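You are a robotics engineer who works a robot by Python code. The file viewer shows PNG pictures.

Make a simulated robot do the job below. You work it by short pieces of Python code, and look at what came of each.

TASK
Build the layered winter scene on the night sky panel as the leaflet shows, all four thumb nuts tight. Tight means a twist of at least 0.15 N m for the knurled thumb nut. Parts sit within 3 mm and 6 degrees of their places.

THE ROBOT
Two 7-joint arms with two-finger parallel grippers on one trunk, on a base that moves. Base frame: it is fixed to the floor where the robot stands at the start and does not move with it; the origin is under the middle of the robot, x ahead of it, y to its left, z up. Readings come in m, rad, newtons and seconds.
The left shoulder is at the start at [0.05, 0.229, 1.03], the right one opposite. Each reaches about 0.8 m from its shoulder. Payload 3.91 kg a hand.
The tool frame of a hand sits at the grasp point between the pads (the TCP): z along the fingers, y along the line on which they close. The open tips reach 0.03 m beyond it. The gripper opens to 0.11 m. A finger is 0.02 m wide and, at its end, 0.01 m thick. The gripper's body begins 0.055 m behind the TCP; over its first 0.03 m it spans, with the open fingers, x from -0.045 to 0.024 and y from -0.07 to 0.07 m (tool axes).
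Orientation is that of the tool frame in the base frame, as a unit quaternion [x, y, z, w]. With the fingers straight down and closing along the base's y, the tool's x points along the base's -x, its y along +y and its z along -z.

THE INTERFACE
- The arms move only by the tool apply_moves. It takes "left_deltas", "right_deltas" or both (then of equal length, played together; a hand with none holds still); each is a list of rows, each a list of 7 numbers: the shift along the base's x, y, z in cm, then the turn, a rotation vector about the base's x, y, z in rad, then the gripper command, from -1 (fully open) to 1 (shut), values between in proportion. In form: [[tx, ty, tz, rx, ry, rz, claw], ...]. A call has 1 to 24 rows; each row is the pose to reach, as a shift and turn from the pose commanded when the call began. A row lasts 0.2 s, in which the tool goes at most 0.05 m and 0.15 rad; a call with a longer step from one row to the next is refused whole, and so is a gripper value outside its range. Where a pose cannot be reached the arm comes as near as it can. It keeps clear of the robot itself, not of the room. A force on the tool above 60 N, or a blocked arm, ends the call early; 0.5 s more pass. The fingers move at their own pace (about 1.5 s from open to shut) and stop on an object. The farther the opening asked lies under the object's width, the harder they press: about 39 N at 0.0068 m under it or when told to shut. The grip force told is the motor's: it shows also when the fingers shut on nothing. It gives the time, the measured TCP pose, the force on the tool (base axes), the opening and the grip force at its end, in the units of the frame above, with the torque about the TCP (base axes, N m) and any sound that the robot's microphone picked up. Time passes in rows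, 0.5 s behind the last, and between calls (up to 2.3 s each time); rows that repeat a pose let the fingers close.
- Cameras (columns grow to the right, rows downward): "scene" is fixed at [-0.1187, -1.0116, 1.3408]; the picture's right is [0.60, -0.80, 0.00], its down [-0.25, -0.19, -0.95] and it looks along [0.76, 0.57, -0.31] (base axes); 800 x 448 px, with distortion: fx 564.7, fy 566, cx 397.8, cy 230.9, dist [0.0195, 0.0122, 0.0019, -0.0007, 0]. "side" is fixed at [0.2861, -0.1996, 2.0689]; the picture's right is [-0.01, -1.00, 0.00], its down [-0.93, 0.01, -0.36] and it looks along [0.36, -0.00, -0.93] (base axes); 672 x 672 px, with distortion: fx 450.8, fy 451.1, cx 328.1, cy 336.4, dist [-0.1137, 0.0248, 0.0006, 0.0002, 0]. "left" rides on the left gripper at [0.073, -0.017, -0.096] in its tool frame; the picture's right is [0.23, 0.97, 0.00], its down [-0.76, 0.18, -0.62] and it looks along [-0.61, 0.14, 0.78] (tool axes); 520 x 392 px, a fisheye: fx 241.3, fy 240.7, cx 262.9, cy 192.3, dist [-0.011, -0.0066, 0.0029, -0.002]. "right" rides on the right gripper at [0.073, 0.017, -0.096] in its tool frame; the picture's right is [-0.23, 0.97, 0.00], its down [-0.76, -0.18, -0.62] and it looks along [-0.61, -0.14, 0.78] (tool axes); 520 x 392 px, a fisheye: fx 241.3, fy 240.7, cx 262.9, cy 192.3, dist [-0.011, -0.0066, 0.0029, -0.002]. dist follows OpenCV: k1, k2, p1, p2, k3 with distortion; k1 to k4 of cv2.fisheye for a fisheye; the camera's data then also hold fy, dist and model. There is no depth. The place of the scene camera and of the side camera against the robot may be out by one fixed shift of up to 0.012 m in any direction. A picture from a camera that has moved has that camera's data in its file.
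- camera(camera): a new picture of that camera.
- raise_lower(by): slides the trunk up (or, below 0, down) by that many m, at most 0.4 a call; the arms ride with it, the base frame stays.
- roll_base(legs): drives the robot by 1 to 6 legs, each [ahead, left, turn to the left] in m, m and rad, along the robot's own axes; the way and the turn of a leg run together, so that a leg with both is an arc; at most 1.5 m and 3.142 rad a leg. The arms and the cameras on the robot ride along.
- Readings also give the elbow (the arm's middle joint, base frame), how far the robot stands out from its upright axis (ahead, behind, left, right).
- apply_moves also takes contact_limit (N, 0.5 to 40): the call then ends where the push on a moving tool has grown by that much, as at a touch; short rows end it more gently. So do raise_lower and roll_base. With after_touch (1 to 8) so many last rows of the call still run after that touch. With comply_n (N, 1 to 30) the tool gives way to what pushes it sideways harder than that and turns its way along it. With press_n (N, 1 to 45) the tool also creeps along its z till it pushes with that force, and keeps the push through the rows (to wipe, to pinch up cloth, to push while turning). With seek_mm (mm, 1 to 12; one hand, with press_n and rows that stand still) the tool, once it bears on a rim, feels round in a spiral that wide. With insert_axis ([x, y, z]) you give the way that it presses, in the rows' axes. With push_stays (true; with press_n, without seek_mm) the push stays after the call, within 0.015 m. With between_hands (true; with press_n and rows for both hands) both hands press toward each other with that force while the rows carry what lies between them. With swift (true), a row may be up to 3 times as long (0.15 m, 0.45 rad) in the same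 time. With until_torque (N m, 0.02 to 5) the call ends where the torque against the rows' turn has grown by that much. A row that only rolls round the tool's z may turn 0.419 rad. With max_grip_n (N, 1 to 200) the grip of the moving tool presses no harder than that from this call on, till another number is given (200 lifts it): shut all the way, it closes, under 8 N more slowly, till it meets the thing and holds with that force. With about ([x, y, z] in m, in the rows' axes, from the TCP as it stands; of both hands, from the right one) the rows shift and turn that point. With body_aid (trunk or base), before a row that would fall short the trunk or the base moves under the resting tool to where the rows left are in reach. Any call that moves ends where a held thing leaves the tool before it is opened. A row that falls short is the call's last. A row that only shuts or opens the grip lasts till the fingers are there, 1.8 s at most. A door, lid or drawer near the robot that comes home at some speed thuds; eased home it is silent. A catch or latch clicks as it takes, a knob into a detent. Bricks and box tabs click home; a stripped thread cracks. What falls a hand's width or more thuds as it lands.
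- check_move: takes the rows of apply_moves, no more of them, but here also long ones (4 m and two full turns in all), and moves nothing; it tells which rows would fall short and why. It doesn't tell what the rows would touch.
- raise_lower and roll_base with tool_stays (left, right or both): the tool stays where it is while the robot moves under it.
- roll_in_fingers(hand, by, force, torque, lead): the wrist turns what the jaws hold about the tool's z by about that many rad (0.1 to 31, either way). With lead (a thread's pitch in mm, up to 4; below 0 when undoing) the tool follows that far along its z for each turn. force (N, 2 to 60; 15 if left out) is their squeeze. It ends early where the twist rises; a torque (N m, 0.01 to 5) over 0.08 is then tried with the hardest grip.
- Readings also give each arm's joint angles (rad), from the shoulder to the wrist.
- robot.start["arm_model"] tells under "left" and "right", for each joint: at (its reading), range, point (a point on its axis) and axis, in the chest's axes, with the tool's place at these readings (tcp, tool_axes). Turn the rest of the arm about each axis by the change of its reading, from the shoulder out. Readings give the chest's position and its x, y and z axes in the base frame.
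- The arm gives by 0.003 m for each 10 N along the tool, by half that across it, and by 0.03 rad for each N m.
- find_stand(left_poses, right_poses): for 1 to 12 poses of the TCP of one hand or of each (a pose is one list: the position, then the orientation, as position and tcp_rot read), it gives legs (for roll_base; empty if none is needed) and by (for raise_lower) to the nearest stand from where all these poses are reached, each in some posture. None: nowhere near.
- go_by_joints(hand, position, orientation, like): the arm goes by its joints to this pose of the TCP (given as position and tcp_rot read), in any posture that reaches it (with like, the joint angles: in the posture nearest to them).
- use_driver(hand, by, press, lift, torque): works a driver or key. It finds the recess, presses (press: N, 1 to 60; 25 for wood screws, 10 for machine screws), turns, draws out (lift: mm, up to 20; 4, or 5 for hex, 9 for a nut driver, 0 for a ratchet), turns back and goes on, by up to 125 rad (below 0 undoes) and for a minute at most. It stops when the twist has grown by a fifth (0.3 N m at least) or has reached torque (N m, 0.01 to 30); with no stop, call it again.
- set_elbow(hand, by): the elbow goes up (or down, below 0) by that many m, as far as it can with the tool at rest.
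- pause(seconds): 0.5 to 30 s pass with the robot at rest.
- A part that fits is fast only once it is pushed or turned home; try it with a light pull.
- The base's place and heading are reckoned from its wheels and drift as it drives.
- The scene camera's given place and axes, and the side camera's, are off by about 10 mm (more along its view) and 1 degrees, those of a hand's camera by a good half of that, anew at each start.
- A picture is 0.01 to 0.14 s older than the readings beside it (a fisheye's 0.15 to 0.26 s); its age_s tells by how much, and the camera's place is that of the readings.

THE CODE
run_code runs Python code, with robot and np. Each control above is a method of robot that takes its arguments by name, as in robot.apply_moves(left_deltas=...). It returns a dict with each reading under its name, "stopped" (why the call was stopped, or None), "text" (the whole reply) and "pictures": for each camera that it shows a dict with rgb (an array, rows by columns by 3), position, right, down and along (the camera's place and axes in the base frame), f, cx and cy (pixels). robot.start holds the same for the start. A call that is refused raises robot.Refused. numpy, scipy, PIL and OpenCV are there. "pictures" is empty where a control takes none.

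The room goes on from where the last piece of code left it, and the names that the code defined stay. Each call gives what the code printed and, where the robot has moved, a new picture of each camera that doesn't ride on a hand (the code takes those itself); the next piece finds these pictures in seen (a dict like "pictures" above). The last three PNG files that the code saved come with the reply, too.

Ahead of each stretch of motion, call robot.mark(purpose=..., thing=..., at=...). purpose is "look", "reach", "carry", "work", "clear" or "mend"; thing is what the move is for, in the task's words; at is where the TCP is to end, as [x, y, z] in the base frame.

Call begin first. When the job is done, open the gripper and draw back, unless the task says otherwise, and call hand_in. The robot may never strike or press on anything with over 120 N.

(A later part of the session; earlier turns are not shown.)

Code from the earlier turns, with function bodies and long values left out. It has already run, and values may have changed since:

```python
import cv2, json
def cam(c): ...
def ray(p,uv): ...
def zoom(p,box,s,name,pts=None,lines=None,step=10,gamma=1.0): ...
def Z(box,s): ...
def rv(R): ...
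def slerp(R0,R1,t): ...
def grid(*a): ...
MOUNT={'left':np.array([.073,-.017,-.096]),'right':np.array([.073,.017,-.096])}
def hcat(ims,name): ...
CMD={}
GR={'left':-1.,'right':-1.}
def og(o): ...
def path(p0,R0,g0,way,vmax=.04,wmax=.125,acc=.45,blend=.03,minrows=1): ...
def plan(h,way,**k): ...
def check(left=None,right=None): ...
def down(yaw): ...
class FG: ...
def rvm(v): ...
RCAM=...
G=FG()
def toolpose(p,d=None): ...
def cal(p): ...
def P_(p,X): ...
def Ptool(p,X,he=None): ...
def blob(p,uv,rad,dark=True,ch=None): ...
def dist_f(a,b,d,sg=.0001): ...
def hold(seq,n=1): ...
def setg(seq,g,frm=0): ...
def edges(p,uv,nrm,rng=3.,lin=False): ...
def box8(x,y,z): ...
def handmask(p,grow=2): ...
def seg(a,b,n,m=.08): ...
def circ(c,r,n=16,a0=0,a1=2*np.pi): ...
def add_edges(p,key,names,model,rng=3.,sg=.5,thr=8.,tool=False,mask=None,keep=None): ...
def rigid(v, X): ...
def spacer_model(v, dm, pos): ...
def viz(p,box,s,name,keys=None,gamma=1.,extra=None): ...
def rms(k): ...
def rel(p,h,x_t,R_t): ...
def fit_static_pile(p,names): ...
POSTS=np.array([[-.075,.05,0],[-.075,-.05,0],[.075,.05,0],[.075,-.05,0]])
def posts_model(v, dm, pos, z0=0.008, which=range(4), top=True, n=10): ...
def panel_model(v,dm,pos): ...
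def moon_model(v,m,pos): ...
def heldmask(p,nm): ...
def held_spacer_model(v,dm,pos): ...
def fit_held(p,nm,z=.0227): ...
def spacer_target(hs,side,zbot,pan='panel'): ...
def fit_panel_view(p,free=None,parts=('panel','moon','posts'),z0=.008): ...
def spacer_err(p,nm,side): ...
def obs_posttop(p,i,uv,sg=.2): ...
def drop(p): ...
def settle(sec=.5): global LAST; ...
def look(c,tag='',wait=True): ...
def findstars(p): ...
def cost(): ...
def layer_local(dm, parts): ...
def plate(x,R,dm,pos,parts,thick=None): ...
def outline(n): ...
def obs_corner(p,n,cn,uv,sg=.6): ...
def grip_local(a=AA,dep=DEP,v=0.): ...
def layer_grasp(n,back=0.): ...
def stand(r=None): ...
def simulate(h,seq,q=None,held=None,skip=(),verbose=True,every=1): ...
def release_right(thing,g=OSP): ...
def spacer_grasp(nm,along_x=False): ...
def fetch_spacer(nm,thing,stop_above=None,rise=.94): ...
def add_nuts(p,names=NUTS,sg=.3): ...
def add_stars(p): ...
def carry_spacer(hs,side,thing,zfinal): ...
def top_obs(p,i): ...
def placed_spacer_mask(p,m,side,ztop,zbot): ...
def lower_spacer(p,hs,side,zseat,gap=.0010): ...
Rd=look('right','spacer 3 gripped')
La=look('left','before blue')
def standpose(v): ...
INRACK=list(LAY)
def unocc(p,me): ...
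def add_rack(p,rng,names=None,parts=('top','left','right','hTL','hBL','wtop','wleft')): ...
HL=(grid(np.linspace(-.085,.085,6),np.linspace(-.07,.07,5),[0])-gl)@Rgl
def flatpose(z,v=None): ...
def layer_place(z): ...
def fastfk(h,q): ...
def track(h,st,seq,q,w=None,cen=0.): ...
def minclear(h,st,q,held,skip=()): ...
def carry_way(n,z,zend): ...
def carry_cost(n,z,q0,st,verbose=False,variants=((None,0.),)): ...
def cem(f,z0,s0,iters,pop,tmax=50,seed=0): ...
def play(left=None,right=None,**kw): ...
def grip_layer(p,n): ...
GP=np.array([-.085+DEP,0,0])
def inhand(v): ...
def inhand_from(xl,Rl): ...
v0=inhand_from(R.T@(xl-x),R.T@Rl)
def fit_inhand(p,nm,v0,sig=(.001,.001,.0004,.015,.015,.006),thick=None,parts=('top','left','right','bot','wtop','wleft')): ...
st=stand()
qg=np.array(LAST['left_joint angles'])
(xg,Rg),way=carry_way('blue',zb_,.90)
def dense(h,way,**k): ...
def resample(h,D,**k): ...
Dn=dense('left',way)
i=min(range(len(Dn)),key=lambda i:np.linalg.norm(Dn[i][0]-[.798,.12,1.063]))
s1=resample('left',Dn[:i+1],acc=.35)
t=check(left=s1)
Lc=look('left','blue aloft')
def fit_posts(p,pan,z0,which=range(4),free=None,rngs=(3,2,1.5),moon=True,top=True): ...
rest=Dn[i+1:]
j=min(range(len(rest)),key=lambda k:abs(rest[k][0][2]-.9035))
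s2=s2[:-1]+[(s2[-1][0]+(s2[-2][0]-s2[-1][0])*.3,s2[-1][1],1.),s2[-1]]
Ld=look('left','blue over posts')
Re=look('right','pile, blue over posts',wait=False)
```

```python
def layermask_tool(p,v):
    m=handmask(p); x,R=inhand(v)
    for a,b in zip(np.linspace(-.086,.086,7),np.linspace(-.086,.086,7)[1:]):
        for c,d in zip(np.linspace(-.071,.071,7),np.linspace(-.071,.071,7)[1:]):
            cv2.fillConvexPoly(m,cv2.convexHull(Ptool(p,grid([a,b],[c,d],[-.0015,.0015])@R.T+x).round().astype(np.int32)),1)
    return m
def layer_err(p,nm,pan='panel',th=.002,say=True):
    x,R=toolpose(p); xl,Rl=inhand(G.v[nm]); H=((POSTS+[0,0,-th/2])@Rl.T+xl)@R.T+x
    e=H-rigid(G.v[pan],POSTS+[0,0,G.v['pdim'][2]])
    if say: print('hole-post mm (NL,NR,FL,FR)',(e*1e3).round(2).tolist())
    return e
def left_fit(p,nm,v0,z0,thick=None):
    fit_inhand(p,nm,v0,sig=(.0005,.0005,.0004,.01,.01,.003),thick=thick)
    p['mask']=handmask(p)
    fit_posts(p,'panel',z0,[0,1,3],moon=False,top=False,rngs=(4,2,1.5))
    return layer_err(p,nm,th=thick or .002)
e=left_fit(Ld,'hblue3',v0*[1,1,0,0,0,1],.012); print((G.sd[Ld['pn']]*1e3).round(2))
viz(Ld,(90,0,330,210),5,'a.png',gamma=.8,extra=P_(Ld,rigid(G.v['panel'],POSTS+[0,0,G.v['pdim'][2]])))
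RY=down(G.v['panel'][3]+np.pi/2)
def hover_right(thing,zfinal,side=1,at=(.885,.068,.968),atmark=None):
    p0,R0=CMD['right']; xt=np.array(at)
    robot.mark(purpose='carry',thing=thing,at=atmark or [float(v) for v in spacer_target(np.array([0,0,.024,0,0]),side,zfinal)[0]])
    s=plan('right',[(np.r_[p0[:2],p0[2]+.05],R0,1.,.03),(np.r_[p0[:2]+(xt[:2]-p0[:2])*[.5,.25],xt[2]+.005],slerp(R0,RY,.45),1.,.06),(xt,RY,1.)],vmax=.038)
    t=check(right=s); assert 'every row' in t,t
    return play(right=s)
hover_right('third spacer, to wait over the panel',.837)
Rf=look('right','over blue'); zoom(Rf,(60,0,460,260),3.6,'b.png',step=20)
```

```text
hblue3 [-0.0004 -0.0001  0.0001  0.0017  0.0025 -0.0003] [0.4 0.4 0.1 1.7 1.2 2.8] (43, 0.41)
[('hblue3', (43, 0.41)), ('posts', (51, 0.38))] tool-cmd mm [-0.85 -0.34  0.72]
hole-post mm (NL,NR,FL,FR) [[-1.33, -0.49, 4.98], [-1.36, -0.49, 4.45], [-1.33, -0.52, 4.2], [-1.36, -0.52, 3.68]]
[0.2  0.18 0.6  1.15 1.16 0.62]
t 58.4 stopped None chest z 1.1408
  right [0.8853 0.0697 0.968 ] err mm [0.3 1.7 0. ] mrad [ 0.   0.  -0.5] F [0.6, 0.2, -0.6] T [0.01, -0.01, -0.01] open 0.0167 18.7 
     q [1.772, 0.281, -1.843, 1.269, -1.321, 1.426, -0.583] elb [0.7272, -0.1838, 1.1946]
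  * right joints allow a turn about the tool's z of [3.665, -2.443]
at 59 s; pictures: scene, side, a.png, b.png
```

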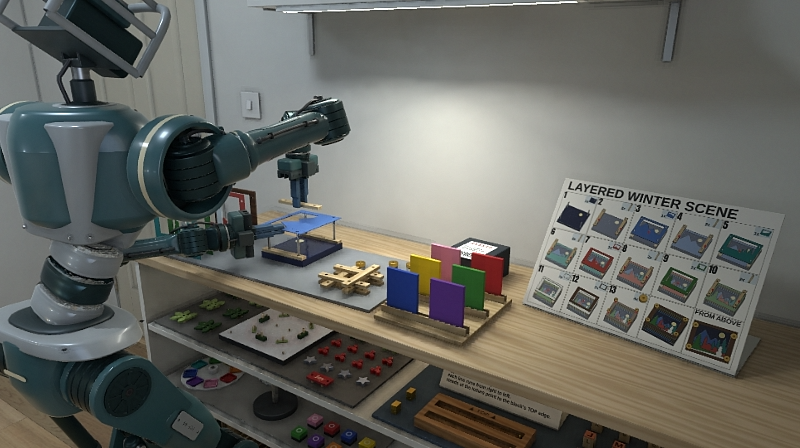

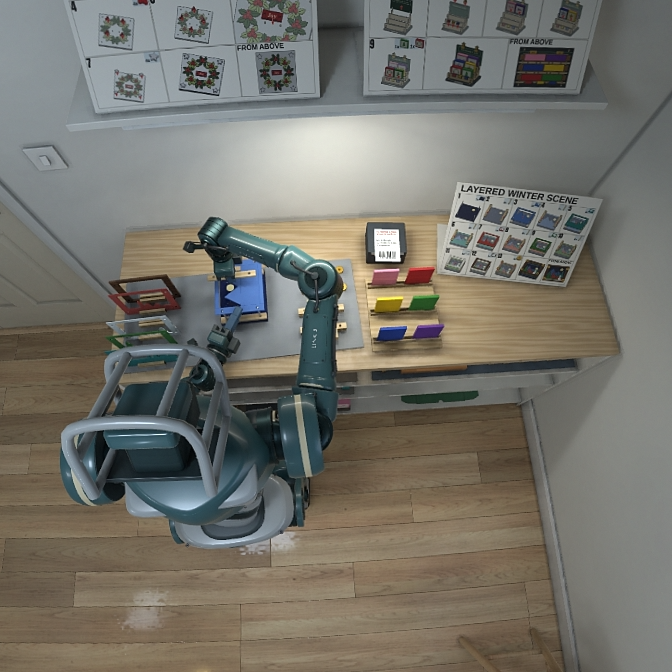

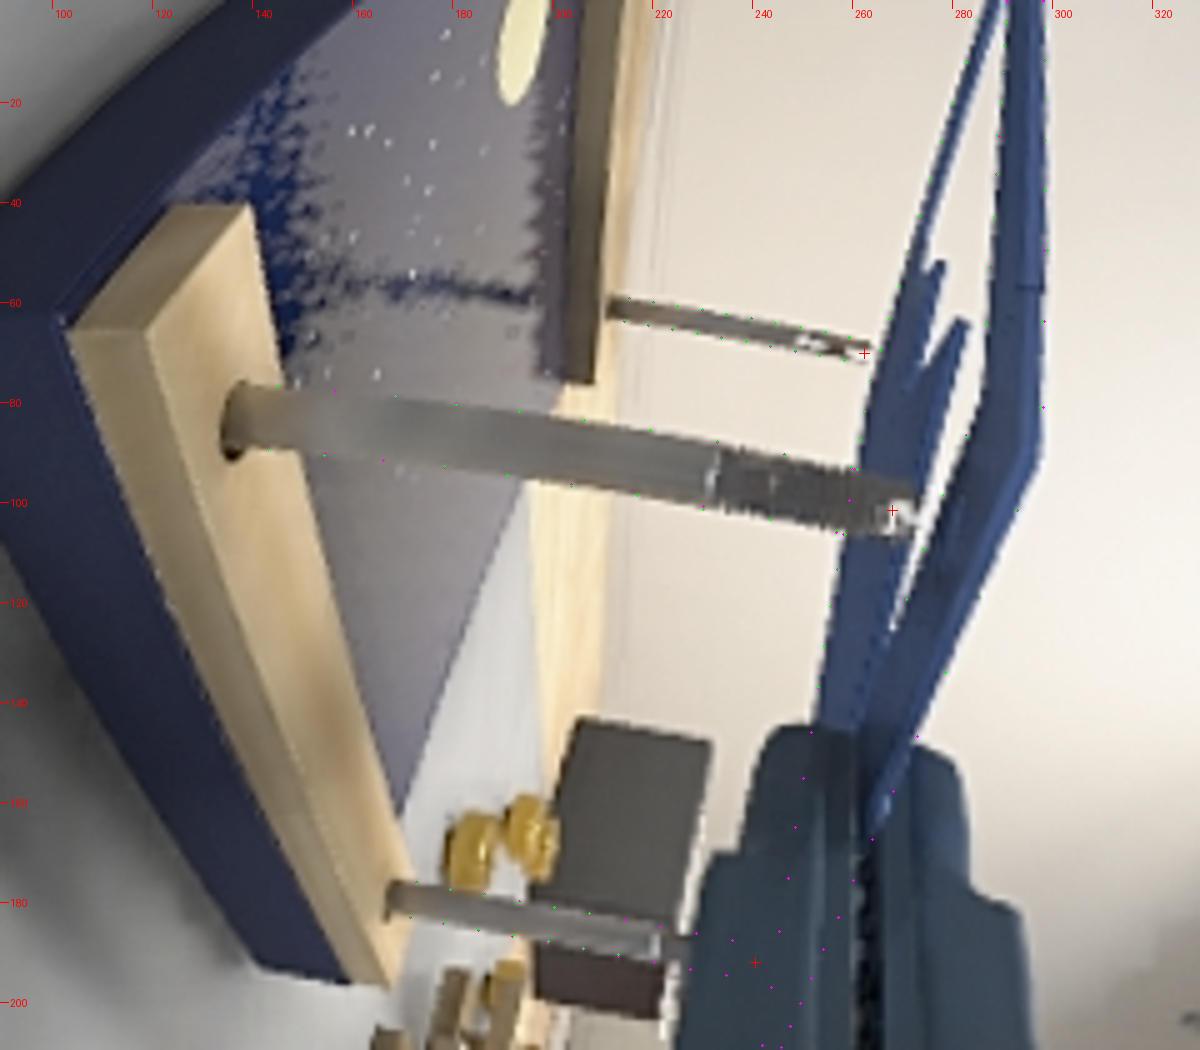

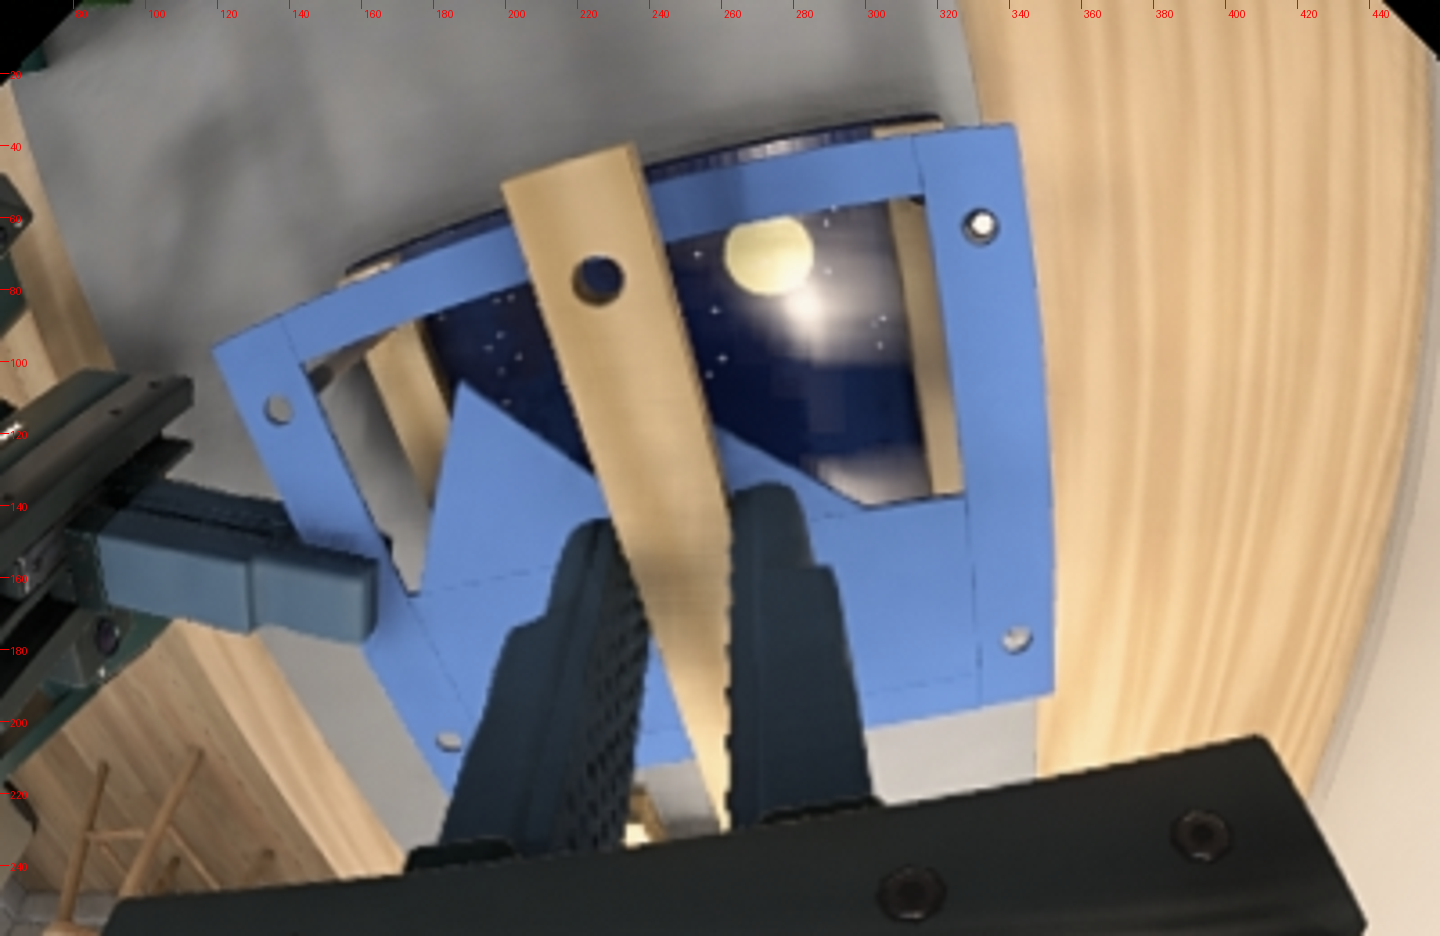

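```python
def post_tips_side(v,dm,pos,which):
    out=[]
    for c in rigid(v,POSTS+[0,0,dm[2]])[list(which)]:
        d=c-pos; sgn=1 if d[2]<0 else -1; a=np.arctan2(d[1]*sgn,d[0]*sgn); out.append(circ(c,dm[4],5,a-.6,a+.9))
    return np.concatenate(out)
def heldlayer_world(pL,dL,v):
    x,R=toolpose(pL,dL); xl,Rl=inhand(v); return x+R@xl,R@Rl
def leftfinger_mask(p,m,pL):
    x,R=toolpose(pL); X=grid([-.012,.012],[-.02,.02],np.linspace(-.06,.033,6))@R.T+x; cv2.fillConvexPoly(m,cv2.convexHull(P_(p,X).round().astype(np.int32)),1); return m
def right_sees_layer(p,pL,nm,thick=None,parts=('top','left','right','bot','wtop','wleft','wright','hTL','hTR','hBL','hBR'),rngs=(3,2,1.5),free=None):
    m=leftfinger_mask(p,p['mask'].copy(),pL)
    for rng in rngs:
        add_edges(p,'layer',[pL['pn'],nm,'ldim'],lambda dL,v,dm,pos:plate(*heldlayer_world(pL,dL,v),dm,pos,parts,thick),rng,mask=m,thr=8); G.solve(free=free or [p['pn'],pL['pn'],nm],it=4)
    print('layer',rms((p['id'],'layer')))
def tip_through(p,i,rad=3.5):
    u0=P_(p,rigid(G.v['panel'],POSTS[i]+[0,0,G.v['pdim'][2]]))[0]; u=blob(p,u0,rad,False,0); return u0,u
fit_held(Rf,'hs3b',G.v['hs3'][2]); Rf['mask']=heldmask(Rf,'hs3b')
print('stars',add_stars(Rf)); 
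for rng in(2,1.5): add_edges(Rf,'moon',['panel','moonp'],moon_model,rng,mask=Rf['mask'],thr=20,keep=lambda X,a:a[:,1]>65); G.solve(free=[Rf['pn']],it=3)
print('stars',add_stars(Rf)); G.solve(free=[Rf['pn']],it=3); print(tip_through(Rf,2),(G.sd[Rf['pn']]*1e3).round(2))
add_edges(Ld,'tips',['panel','pdim'],lambda v,dm,pos:post_tips_side(v,dm,pos,[0,3]),4,thr=10); G.solve(free=[Ld['pn']],it=3); print('left only',end=' '); layer_err(Ld,'hblue3')
obs_posttop(Rf,2,tip_through(Rf,2)[1],.25)
right_sees_layer(Rf,Ld,'hblue3'); e=layer_err(Ld,'hblue3')
for n in['hblue3',Ld['pn'],Rf['pn']]: print(n,G.v[n],(G.sd[n]*1e3).round(2))
print([(k,rms((Ld['id'],k))) for k in Ld['meas']],G.res((Rf['id'],'top2')))
viz(Rf,(105,20,365,235),5.5,'a.png',extra=P_(Rf,rigid(G.v['panel'],POSTS+[0,0,G.v['pdim'][2]])))
viz(Ld,(230,50,310,120),10,'b.png',gamma=.6)
```

```text
hs3b [ 0.0002 -0.0001  0.0225  0.0008 -0.0001] [0.1 0.1 0.4 2.3 3.8] (28, 0.29)
stars 8
stars 8
(array([332.2802,  61.4299]), array([332.533 ,  61.8235])) [0.18 0.19 0.35 1.16 1.14 1.01]
left only hole-post mm (NL,NR,FL,FR) [[-1.29, -0.51, 5.03], [-1.31, -0.51, 4.39], [-1.29, -0.54, 4.0], [-1.32, -0.54, 3.36]]
layer (90, 0.98)
hole-post mm (NL,NR,FL,FR) [[-1.5, -0.12, 4.82], [-1.39, -0.1, 4.16], [-1.52, 0.06, 3.68], [-1.41, 0.07, 3.02]]
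hblue3 [-0.0005  0.0002  0.0001  0.0015  0.0027  0.001 ] [0.19 0.2  0.11 1.48 1.14 1.29]
pose20 [-0.001   0.0001 -0.0001  0.0015  0.0024 -0.0011] [0.18 0.16 0.14 1.07 1.03 0.61]
pose22 [-0.0001  0.0007  0.0003 -0.0002 -0.0006  0.0009] [0.16 0.15 0.18 1.03 1.05 0.88]
[('hblue3', (43, 0.42)), ('posts', (51, 0.38)), ('tips', (10, 2.67))] [-1.4584 -0.9678]
at 59 s; pictures: a.png, b.png
```

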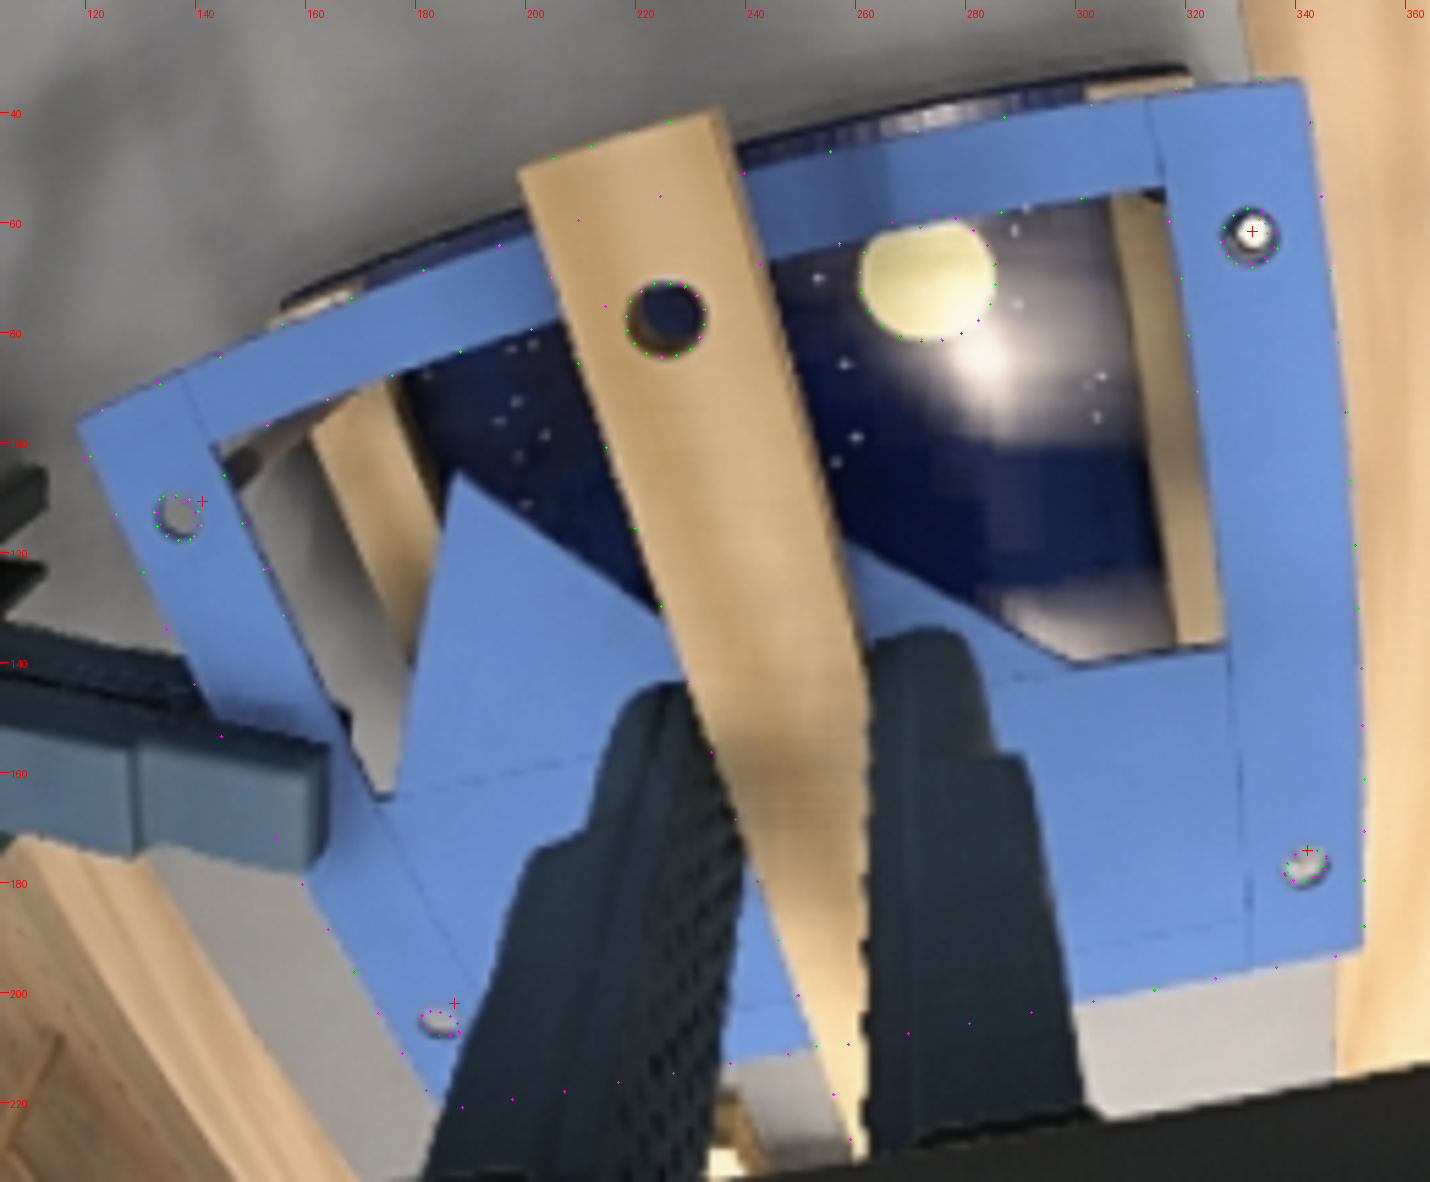

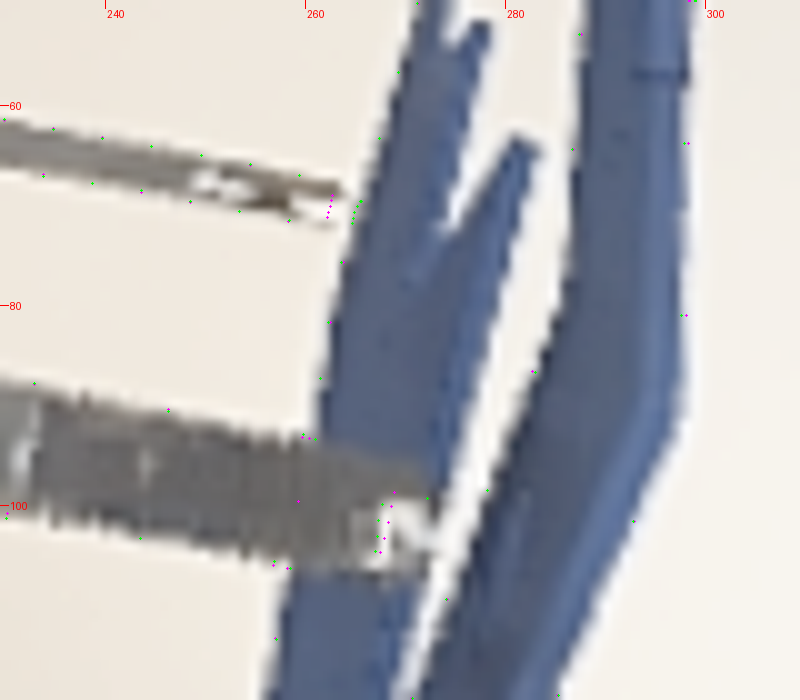

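```python
del G.f[(Ld['id'],'tips')]; G.solve(free=[Rf['pn'],Ld['pn'],'hblue3'],it=3); layer_err(Ld,'hblue3')
def layer_cmd(p,nm,z,pitch=0.):
    x,R=flatpose(z); 
    if pitch: 
        g=x+R@GP; R=R@rvm([0,pitch,0]); x=g-R@GP
    xl,Rl=inhand(G.v[nm]); Rt=R@Rl.T; return rel(p,'left',x-Rt@xl,Rt)
xt,Rt=layer_cmd(Ld,'hblue3',.8925); z0=CMD['left'][0][2]; print((xt-CMD['left'][0])*1e3,rv(Rt@CMD['left'][1].T)*1e3)
robot.mark(purpose='carry',thing='blue mountain layer onto the four posts',at=[float(xt[0]),float(xt[1]),.882])
r=play(left=[(np.r_[xt[:2],z],Rt,1.) for z in [z0-.0003,z0-.001,z0-.003,z0-.0052,xt[2]]],contact_limit=2.5)
Le=look('left','blue threading'); print(LAST['left_mean force'],LAST['left_wrist_torque'])
Rg=look('right','blue threading',wait=False)
zoom(Le,(190,0,330,200),5,'a.png',step=20,gamma=.7); zoom(Rg,(105,20,365,235),5.5,'b.png',step=20)
```

```text
hole-post mm (NL,NR,FL,FR) [[-1.58, -0.2, 4.18], [-1.46, -0.19, 3.63], [-1.6, -0.02, 3.29], [-1.48, -0.01, 2.73]]
[ 1.5248  0.2299 -7.6295] [-4.9624 -6.4733 -1.1889]
t 60.2 stopped None chest z 1.1408
  left [0.7767 0.061  0.8936] err mm [-1.6 -0.7  1.2] mrad [1.4 4.1 3.9] F [-0.1, 0.9, -0.6] T [0.01, 0.04, 0.01] open 0.0008 38.7 
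     q [0.314, 0.33, -1.133, 1.922, -0.93, -0.67, -0.269] elb [0.4445, 0.3871, 0.8586]
  * left joints allow a turn about the tool's z of [3.84, -1.222]
[-0.36, 0.05, -0.25] [0.02, 0.03, 0.02]
at 61 s; pictures: scene, side, a.png, b.png
```

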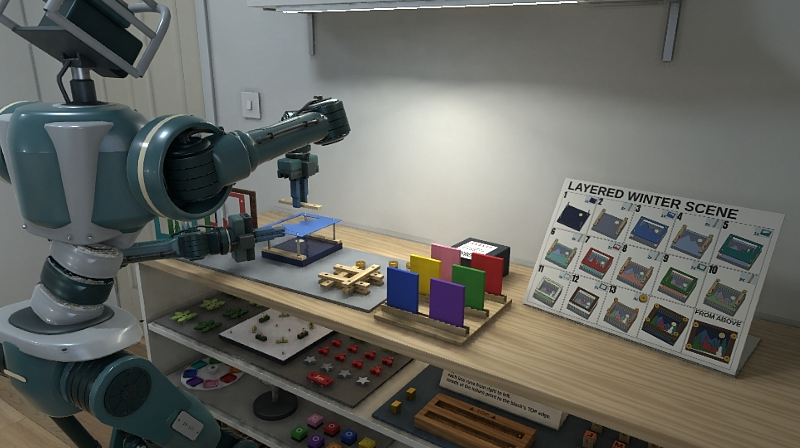

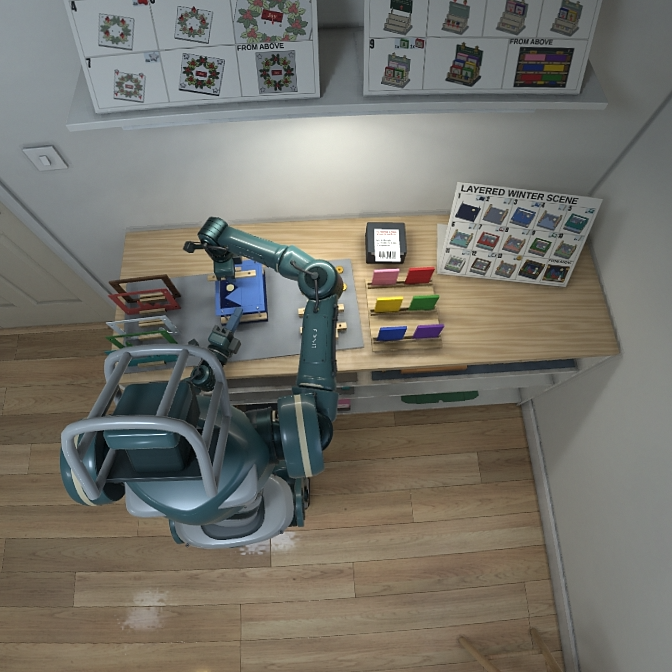

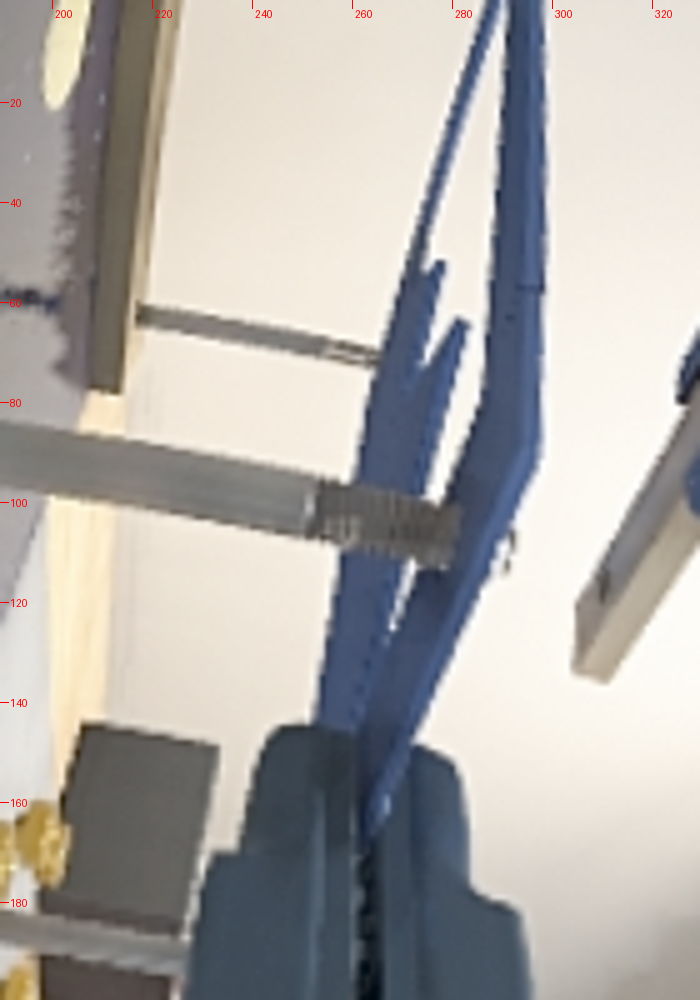

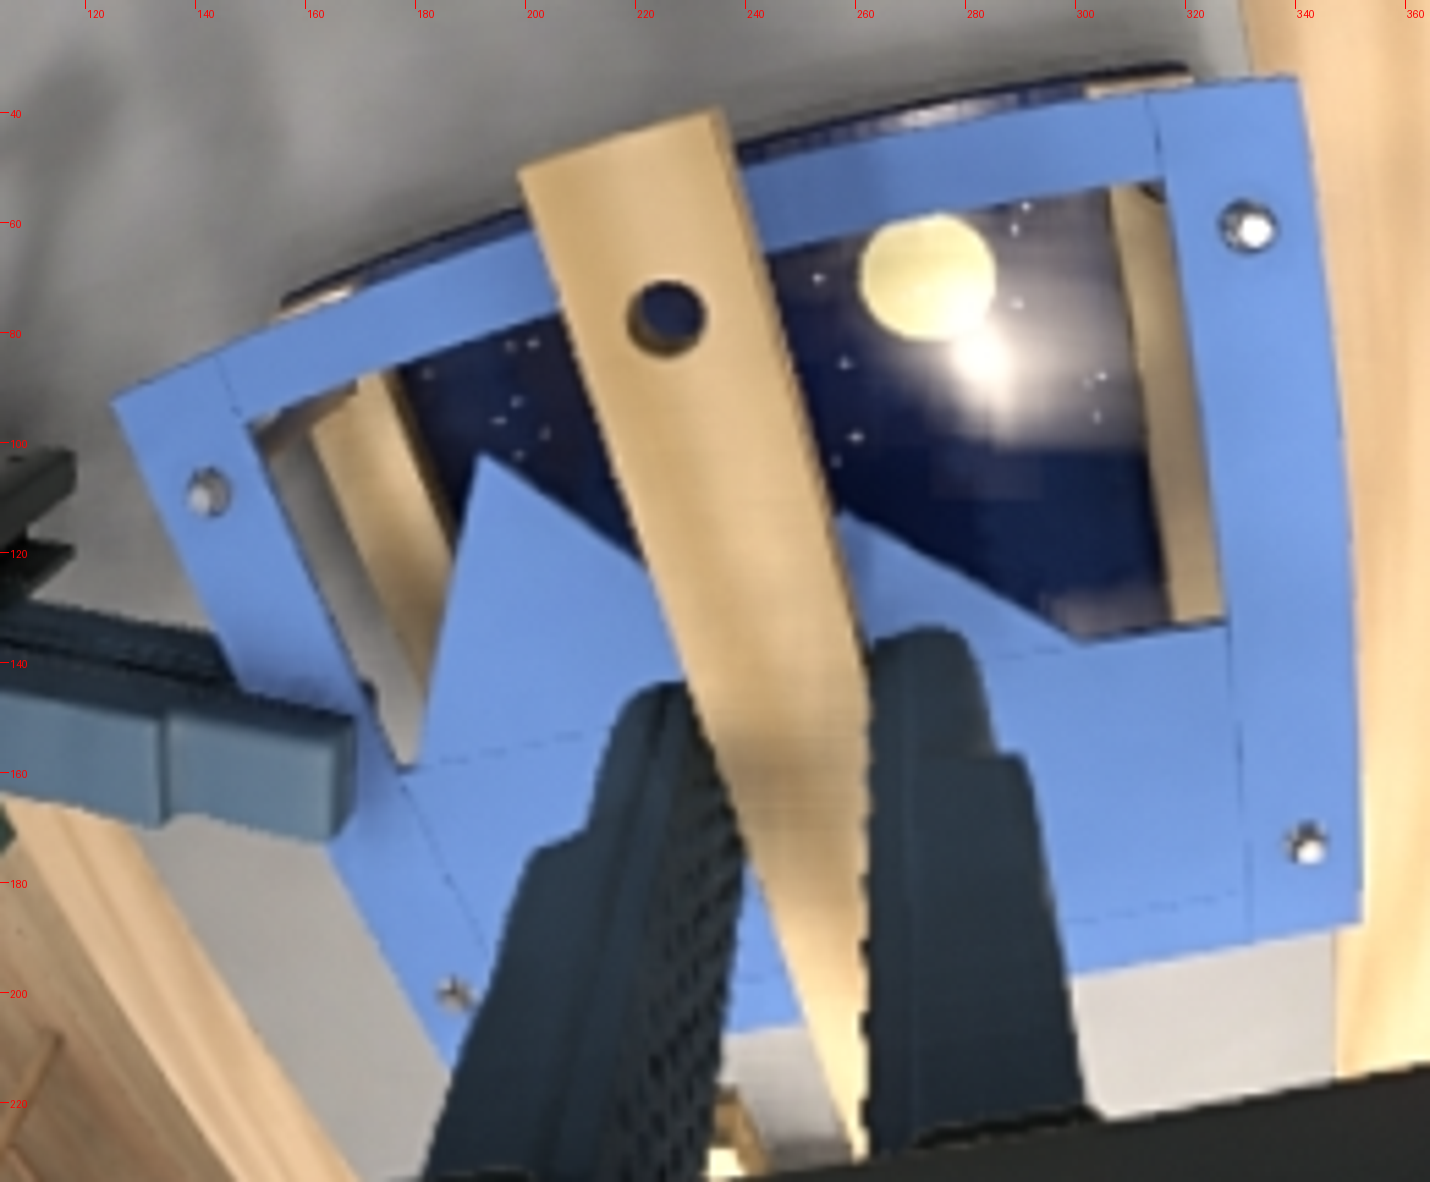

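```python
def tool_hit(p,uv,xplane=.0096):
    h=p['cam']; he=G.v['he_'+h]; q=dict(p); q['position']=MOUNT[h]+he[:3]; q['right'],q['down'],q['along']=(rvm(he[3:])@RCAM[h]).T
    r=ray(q,uv); t=(xplane-q['position'][0])/r[:,0]; return q['position']+r*t[:,None]
z7b=Z((190,125),7); print(tool_hit(La,[z7b(122,286),z7b(188,284),z7b(232,122),z7b(885,430),z7b(822,400),z7b(775,220)]))
Rg['mask']=Rf['mask']; G.v[Rg['pn']]=G.v[Rf['pn']].copy()
for i,u,rad in [(2,(332.5,61.8),3.5),(3,(342.2,174.3),3),(0,(141.2,110.3),2.6)]: print(i,blob(Rg,u,rad,False,0),P_(Rf,rigid(G.v['panel'],POSTS[i]+[0,0,G.v['pdim'][2]])))
p0,R0=CMD['left']; zl=.8822
r=play(left=[(np.r_[p0[:2],z],R0,1.) for z in np.linspace(p0[2],zl,4)[1:]],contact_limit=3)
settle(); print(LAST['left_mean force'],LAST['left_wrist_torque'])
S=cam('scene'); zoom(S,(190,185,350,285),8,'a.png')
```

```text
[[ 0.0096 -0.0266  0.0006]
 [ 0.0096 -0.0224  0.0022]
 [ 0.0096 -0.0228  0.0263]
 [ 0.0096  0.0266  0.0007]
 [ 0.0096  0.0222  0.0029]
 [ 0.0096  0.0221  0.0283]]
2 [332.6539  61.527 ] [[332.3482  61.5607]]
3 [342.813  174.6268] [[342.4641 174.3148]]
0 [140.9829 110.3583] [[141.1455 110.6859]]
t 61.7 stopped None chest z 1.1408
  left [0.7774 0.0604 0.8838] err mm [-0.9 -1.3  1.6] mrad [3.4 3.7 2. ] F [0.3, 0.0, -0.2] T [0.04, 0.03, -0.01] open 0.0008 39.5 
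     q [0.295, 0.325, -1.127, 1.892, -0.976, -0.648, -0.232] elb [0.4405, 0.3847, 0.8557]
  * left joints allow a turn about the tool's z of [3.84, -1.222]
[-0.13, 0.3, 0.22] [-0.03, 0.02, 0.0]
at 62 s; pictures: scene, side, a.png
```

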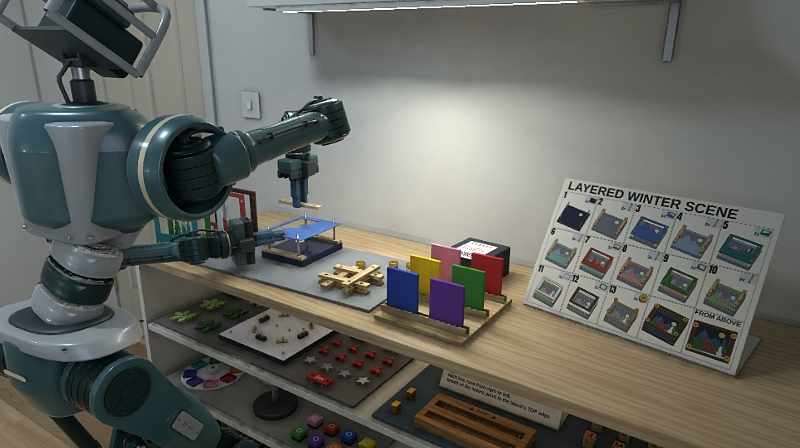

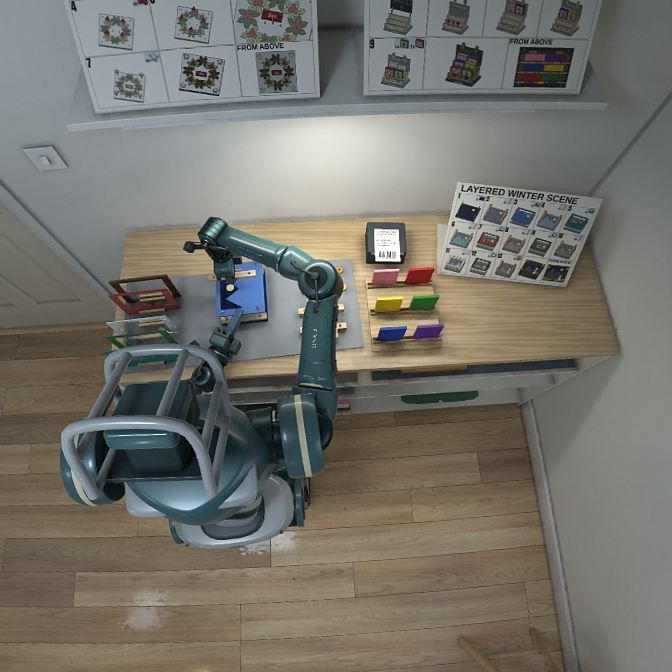

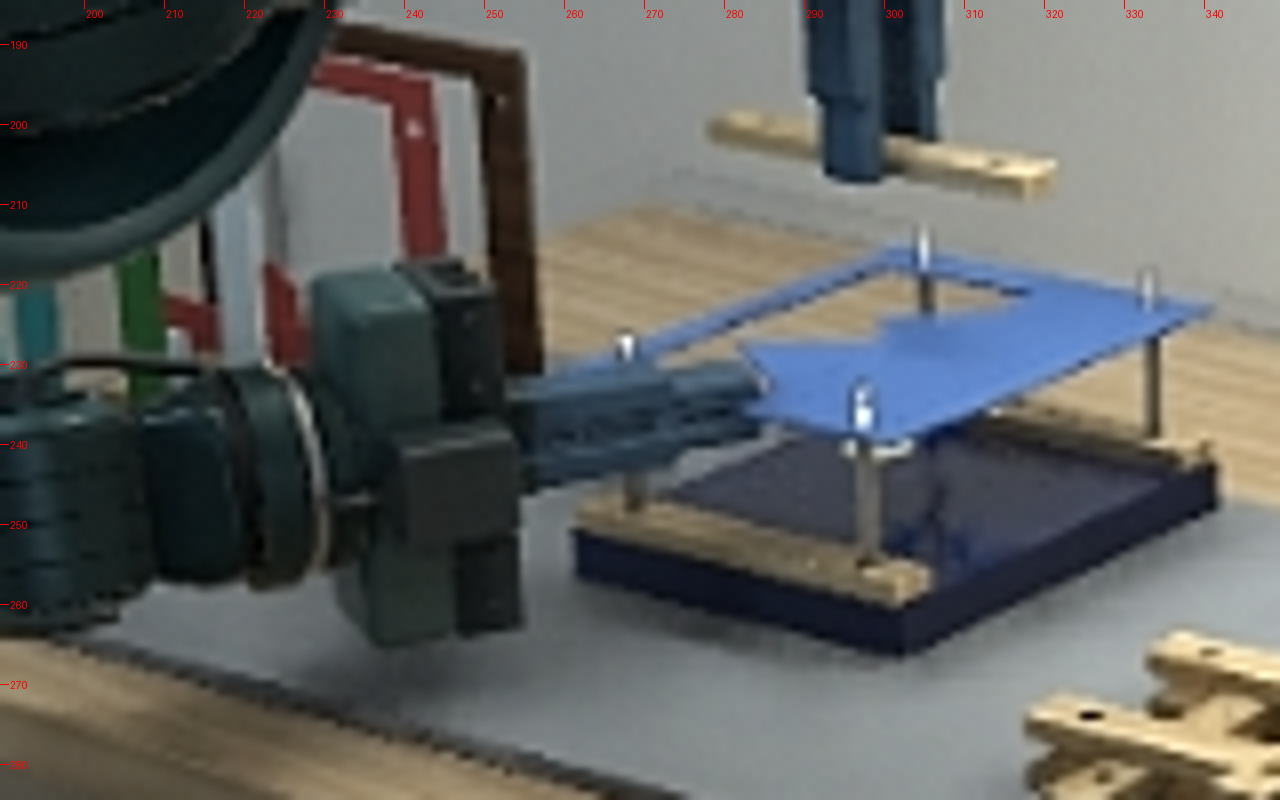

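```python
p0,R0=CMD['left']
r=play(left=[(p0,R0,og(.064))])
Lf=look('left','blue let down'); print(LAST['left_mean force'],LAST['left_wrist_torque'])
S=cam('scene'); zoom(S,(190,185,350,285),8,'a.png'); zoom(Lf,(90,0,370,250),4,'b.png',step=20,gamma=.8)
```

```text
t 63.3 stopped None chest z 1.1408
  left [0.7768 0.0602 0.8824] err mm [-1.5 -1.5  0.2] mrad [ 4.1 -2.5  2. ] F [0.3, -0.2, -0.1] T [-0.02, -0.01, 0.0] open 0.0644 0.1 
     q [0.293, 0.326, -1.127, 1.89, -0.988, -0.644, -0.229] elb [0.4409, 0.3915, 0.858]
  * left_mean force [-0.07, 0.12, -0.12]
  * right_mean force [0.27, 0.02, -0.2]
  * left joints allow a turn about the tool's z of [3.84, -1.222]
[-0.05, -0.14, -0.02] [0.05, -0.01, 0.0]
at 64 s; pictures: scene, side, a.png, b.png
```

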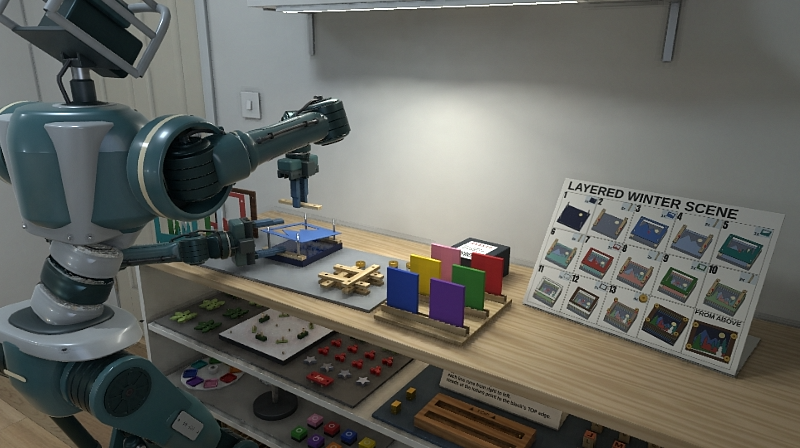

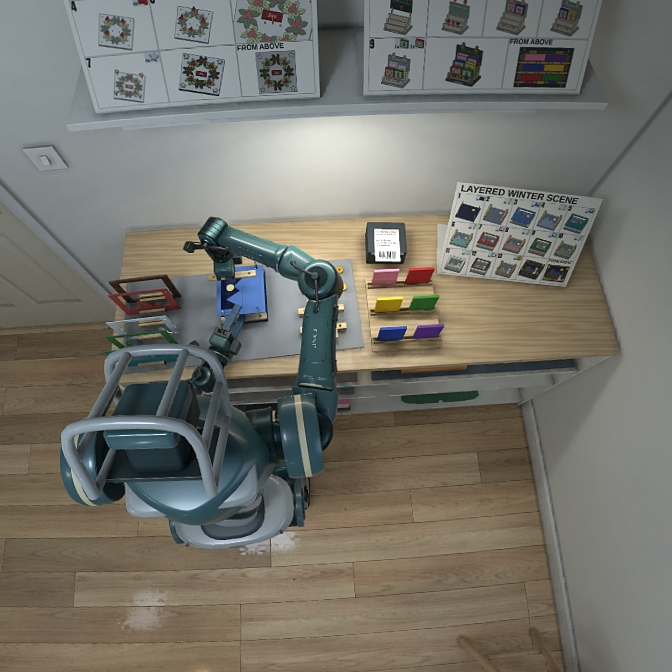

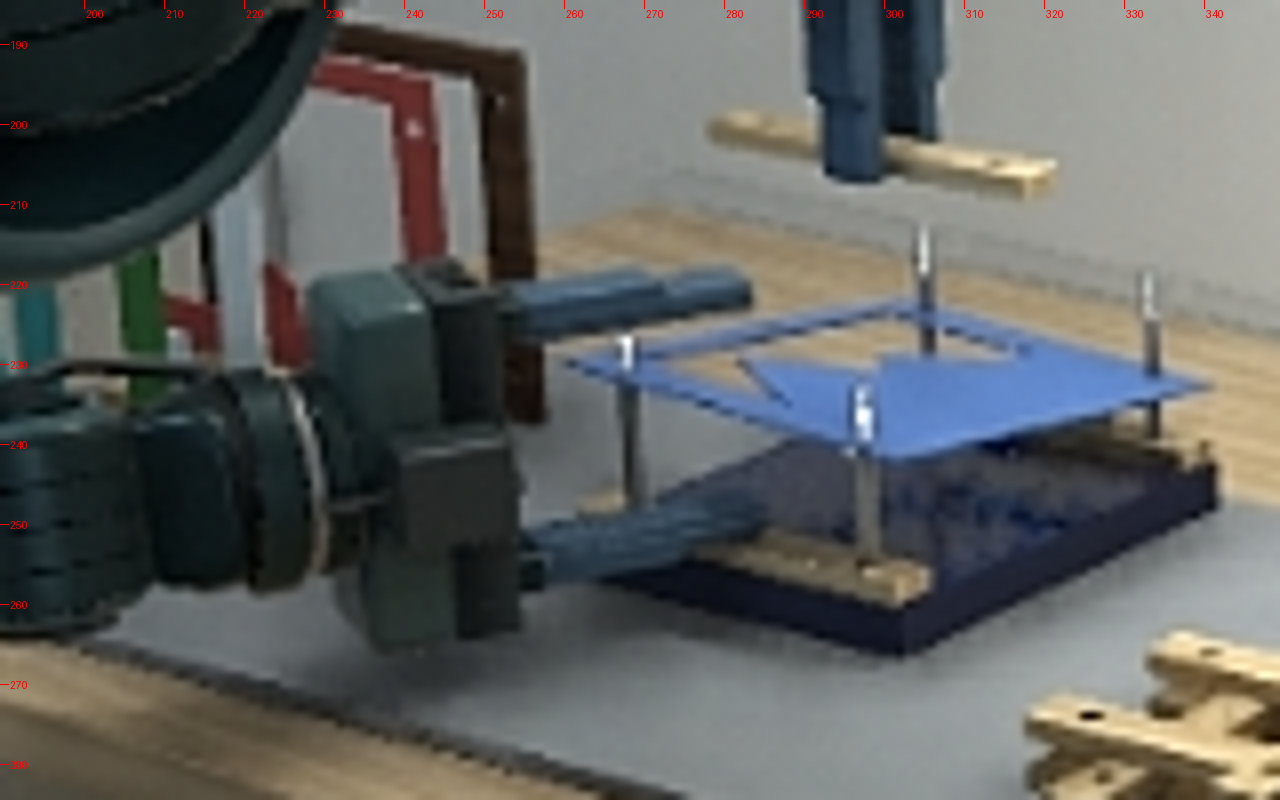

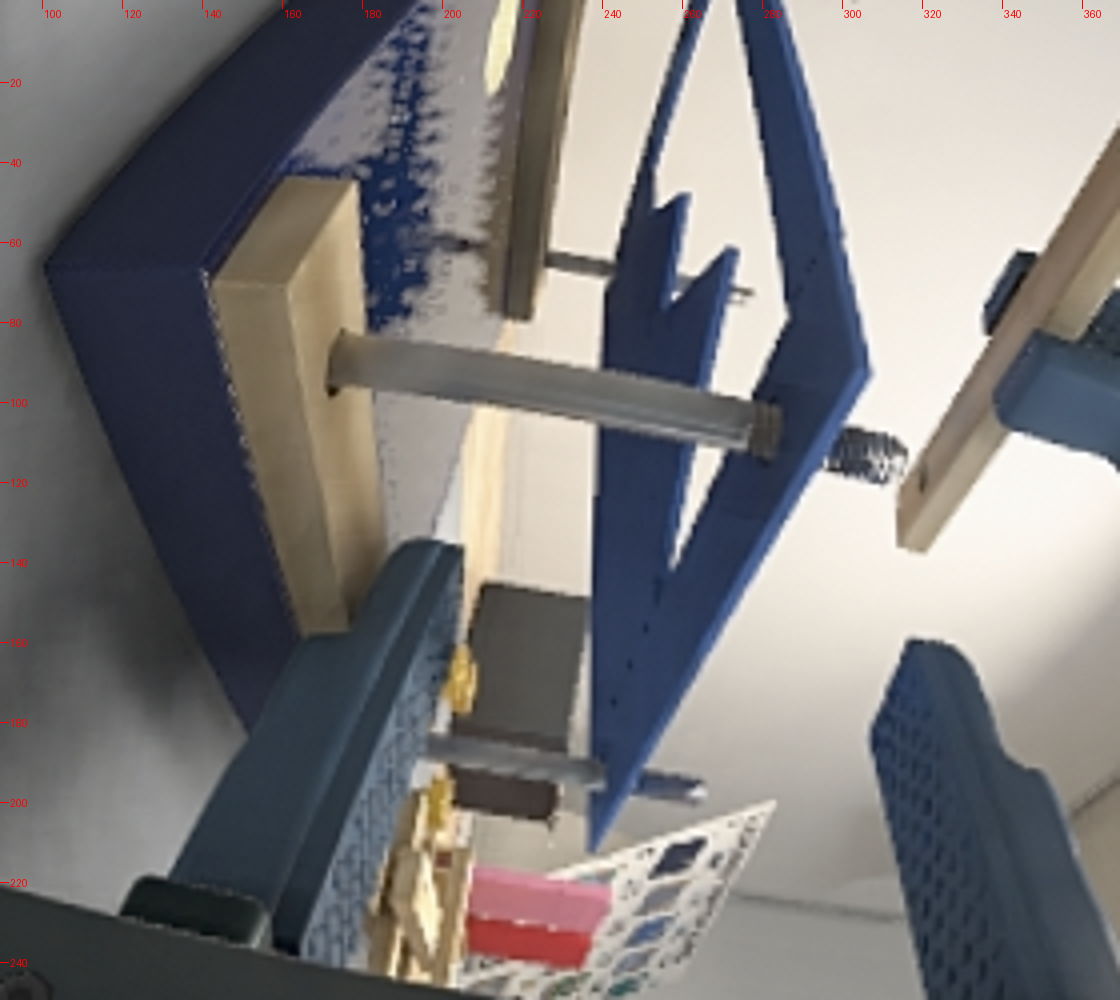

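```python
pv=G.v['panel']; xp=rigid(pv,np.array([-.044,.063,0]))
xa=np.r_[xp[:2],.887+.032]; xb=np.r_[xp[:2],.869+.032]
s=plan('right',[(np.r_[xp[:2]+[.005,0],.955],RY,1.,.025),(xa,RY,1.)],vmax=.03)
print(check(right=s+[(xb,RY,1.)]))
robot.mark(purpose='mend',thing='blue mountain layer, wedged on the posts',at=[float(v) for v in xb])
play(right=s)
Rh=look('right','before press'); print(LAST['right_mean force'])
r=play(right=[(xa+(xb-xa)*t,RY,1.) for t in(.25,.5,.75,1)],contact_limit=4)
Lg=look('left','after press'); print(LAST['right_mean force'],LAST['left_mean force'])
S=cam('scene'); zoom(S,(190,165,350,285),8,'a.png'); zoom(Lg,(90,0,370,250),4,'b.png',step=20,gamma=.8)
```

```text
every row is in reach
t 65.2 stopped None chest z 1.1408
  right [0.8266 0.1157 0.9197] err mm [-0.5  0.4  0.7] mrad [0. 0. 1.] F [-0.8, 0.0, -0.8] T [0.03, 0.04, 0.01] open 0.0167 18.3 
     q [1.71, 0.206, -1.874, 1.419, -1.389, 1.323, -0.36] elb [0.7323, -0.1624, 1.1813]
  * right joints allow a turn about the tool's z of [3.665, -2.618]
[0.08, -0.15, -0.22]
t 66.9 stopped None chest z 1.1408
  right [0.826  0.1152 0.8997] err mm [-1.1 -0.1 -1.3] mrad [0. 0. 1.] F [0.6, -0.2, 0.2] T [-0.01, 0.01, 0.0] open 0.0167 18.8 
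     q [1.679, 0.201, -1.89, 1.41, -1.414, 1.297, -0.36] elb [0.7334, -0.1595, 1.1679]
  * right joints allow a turn about the tool's z of [3.665, -2.618]
[0.43, -0.04, 0.11] [-0.33, -0.17, -0.38]
at 67 s; pictures: scene, side, a.png, b.png
```

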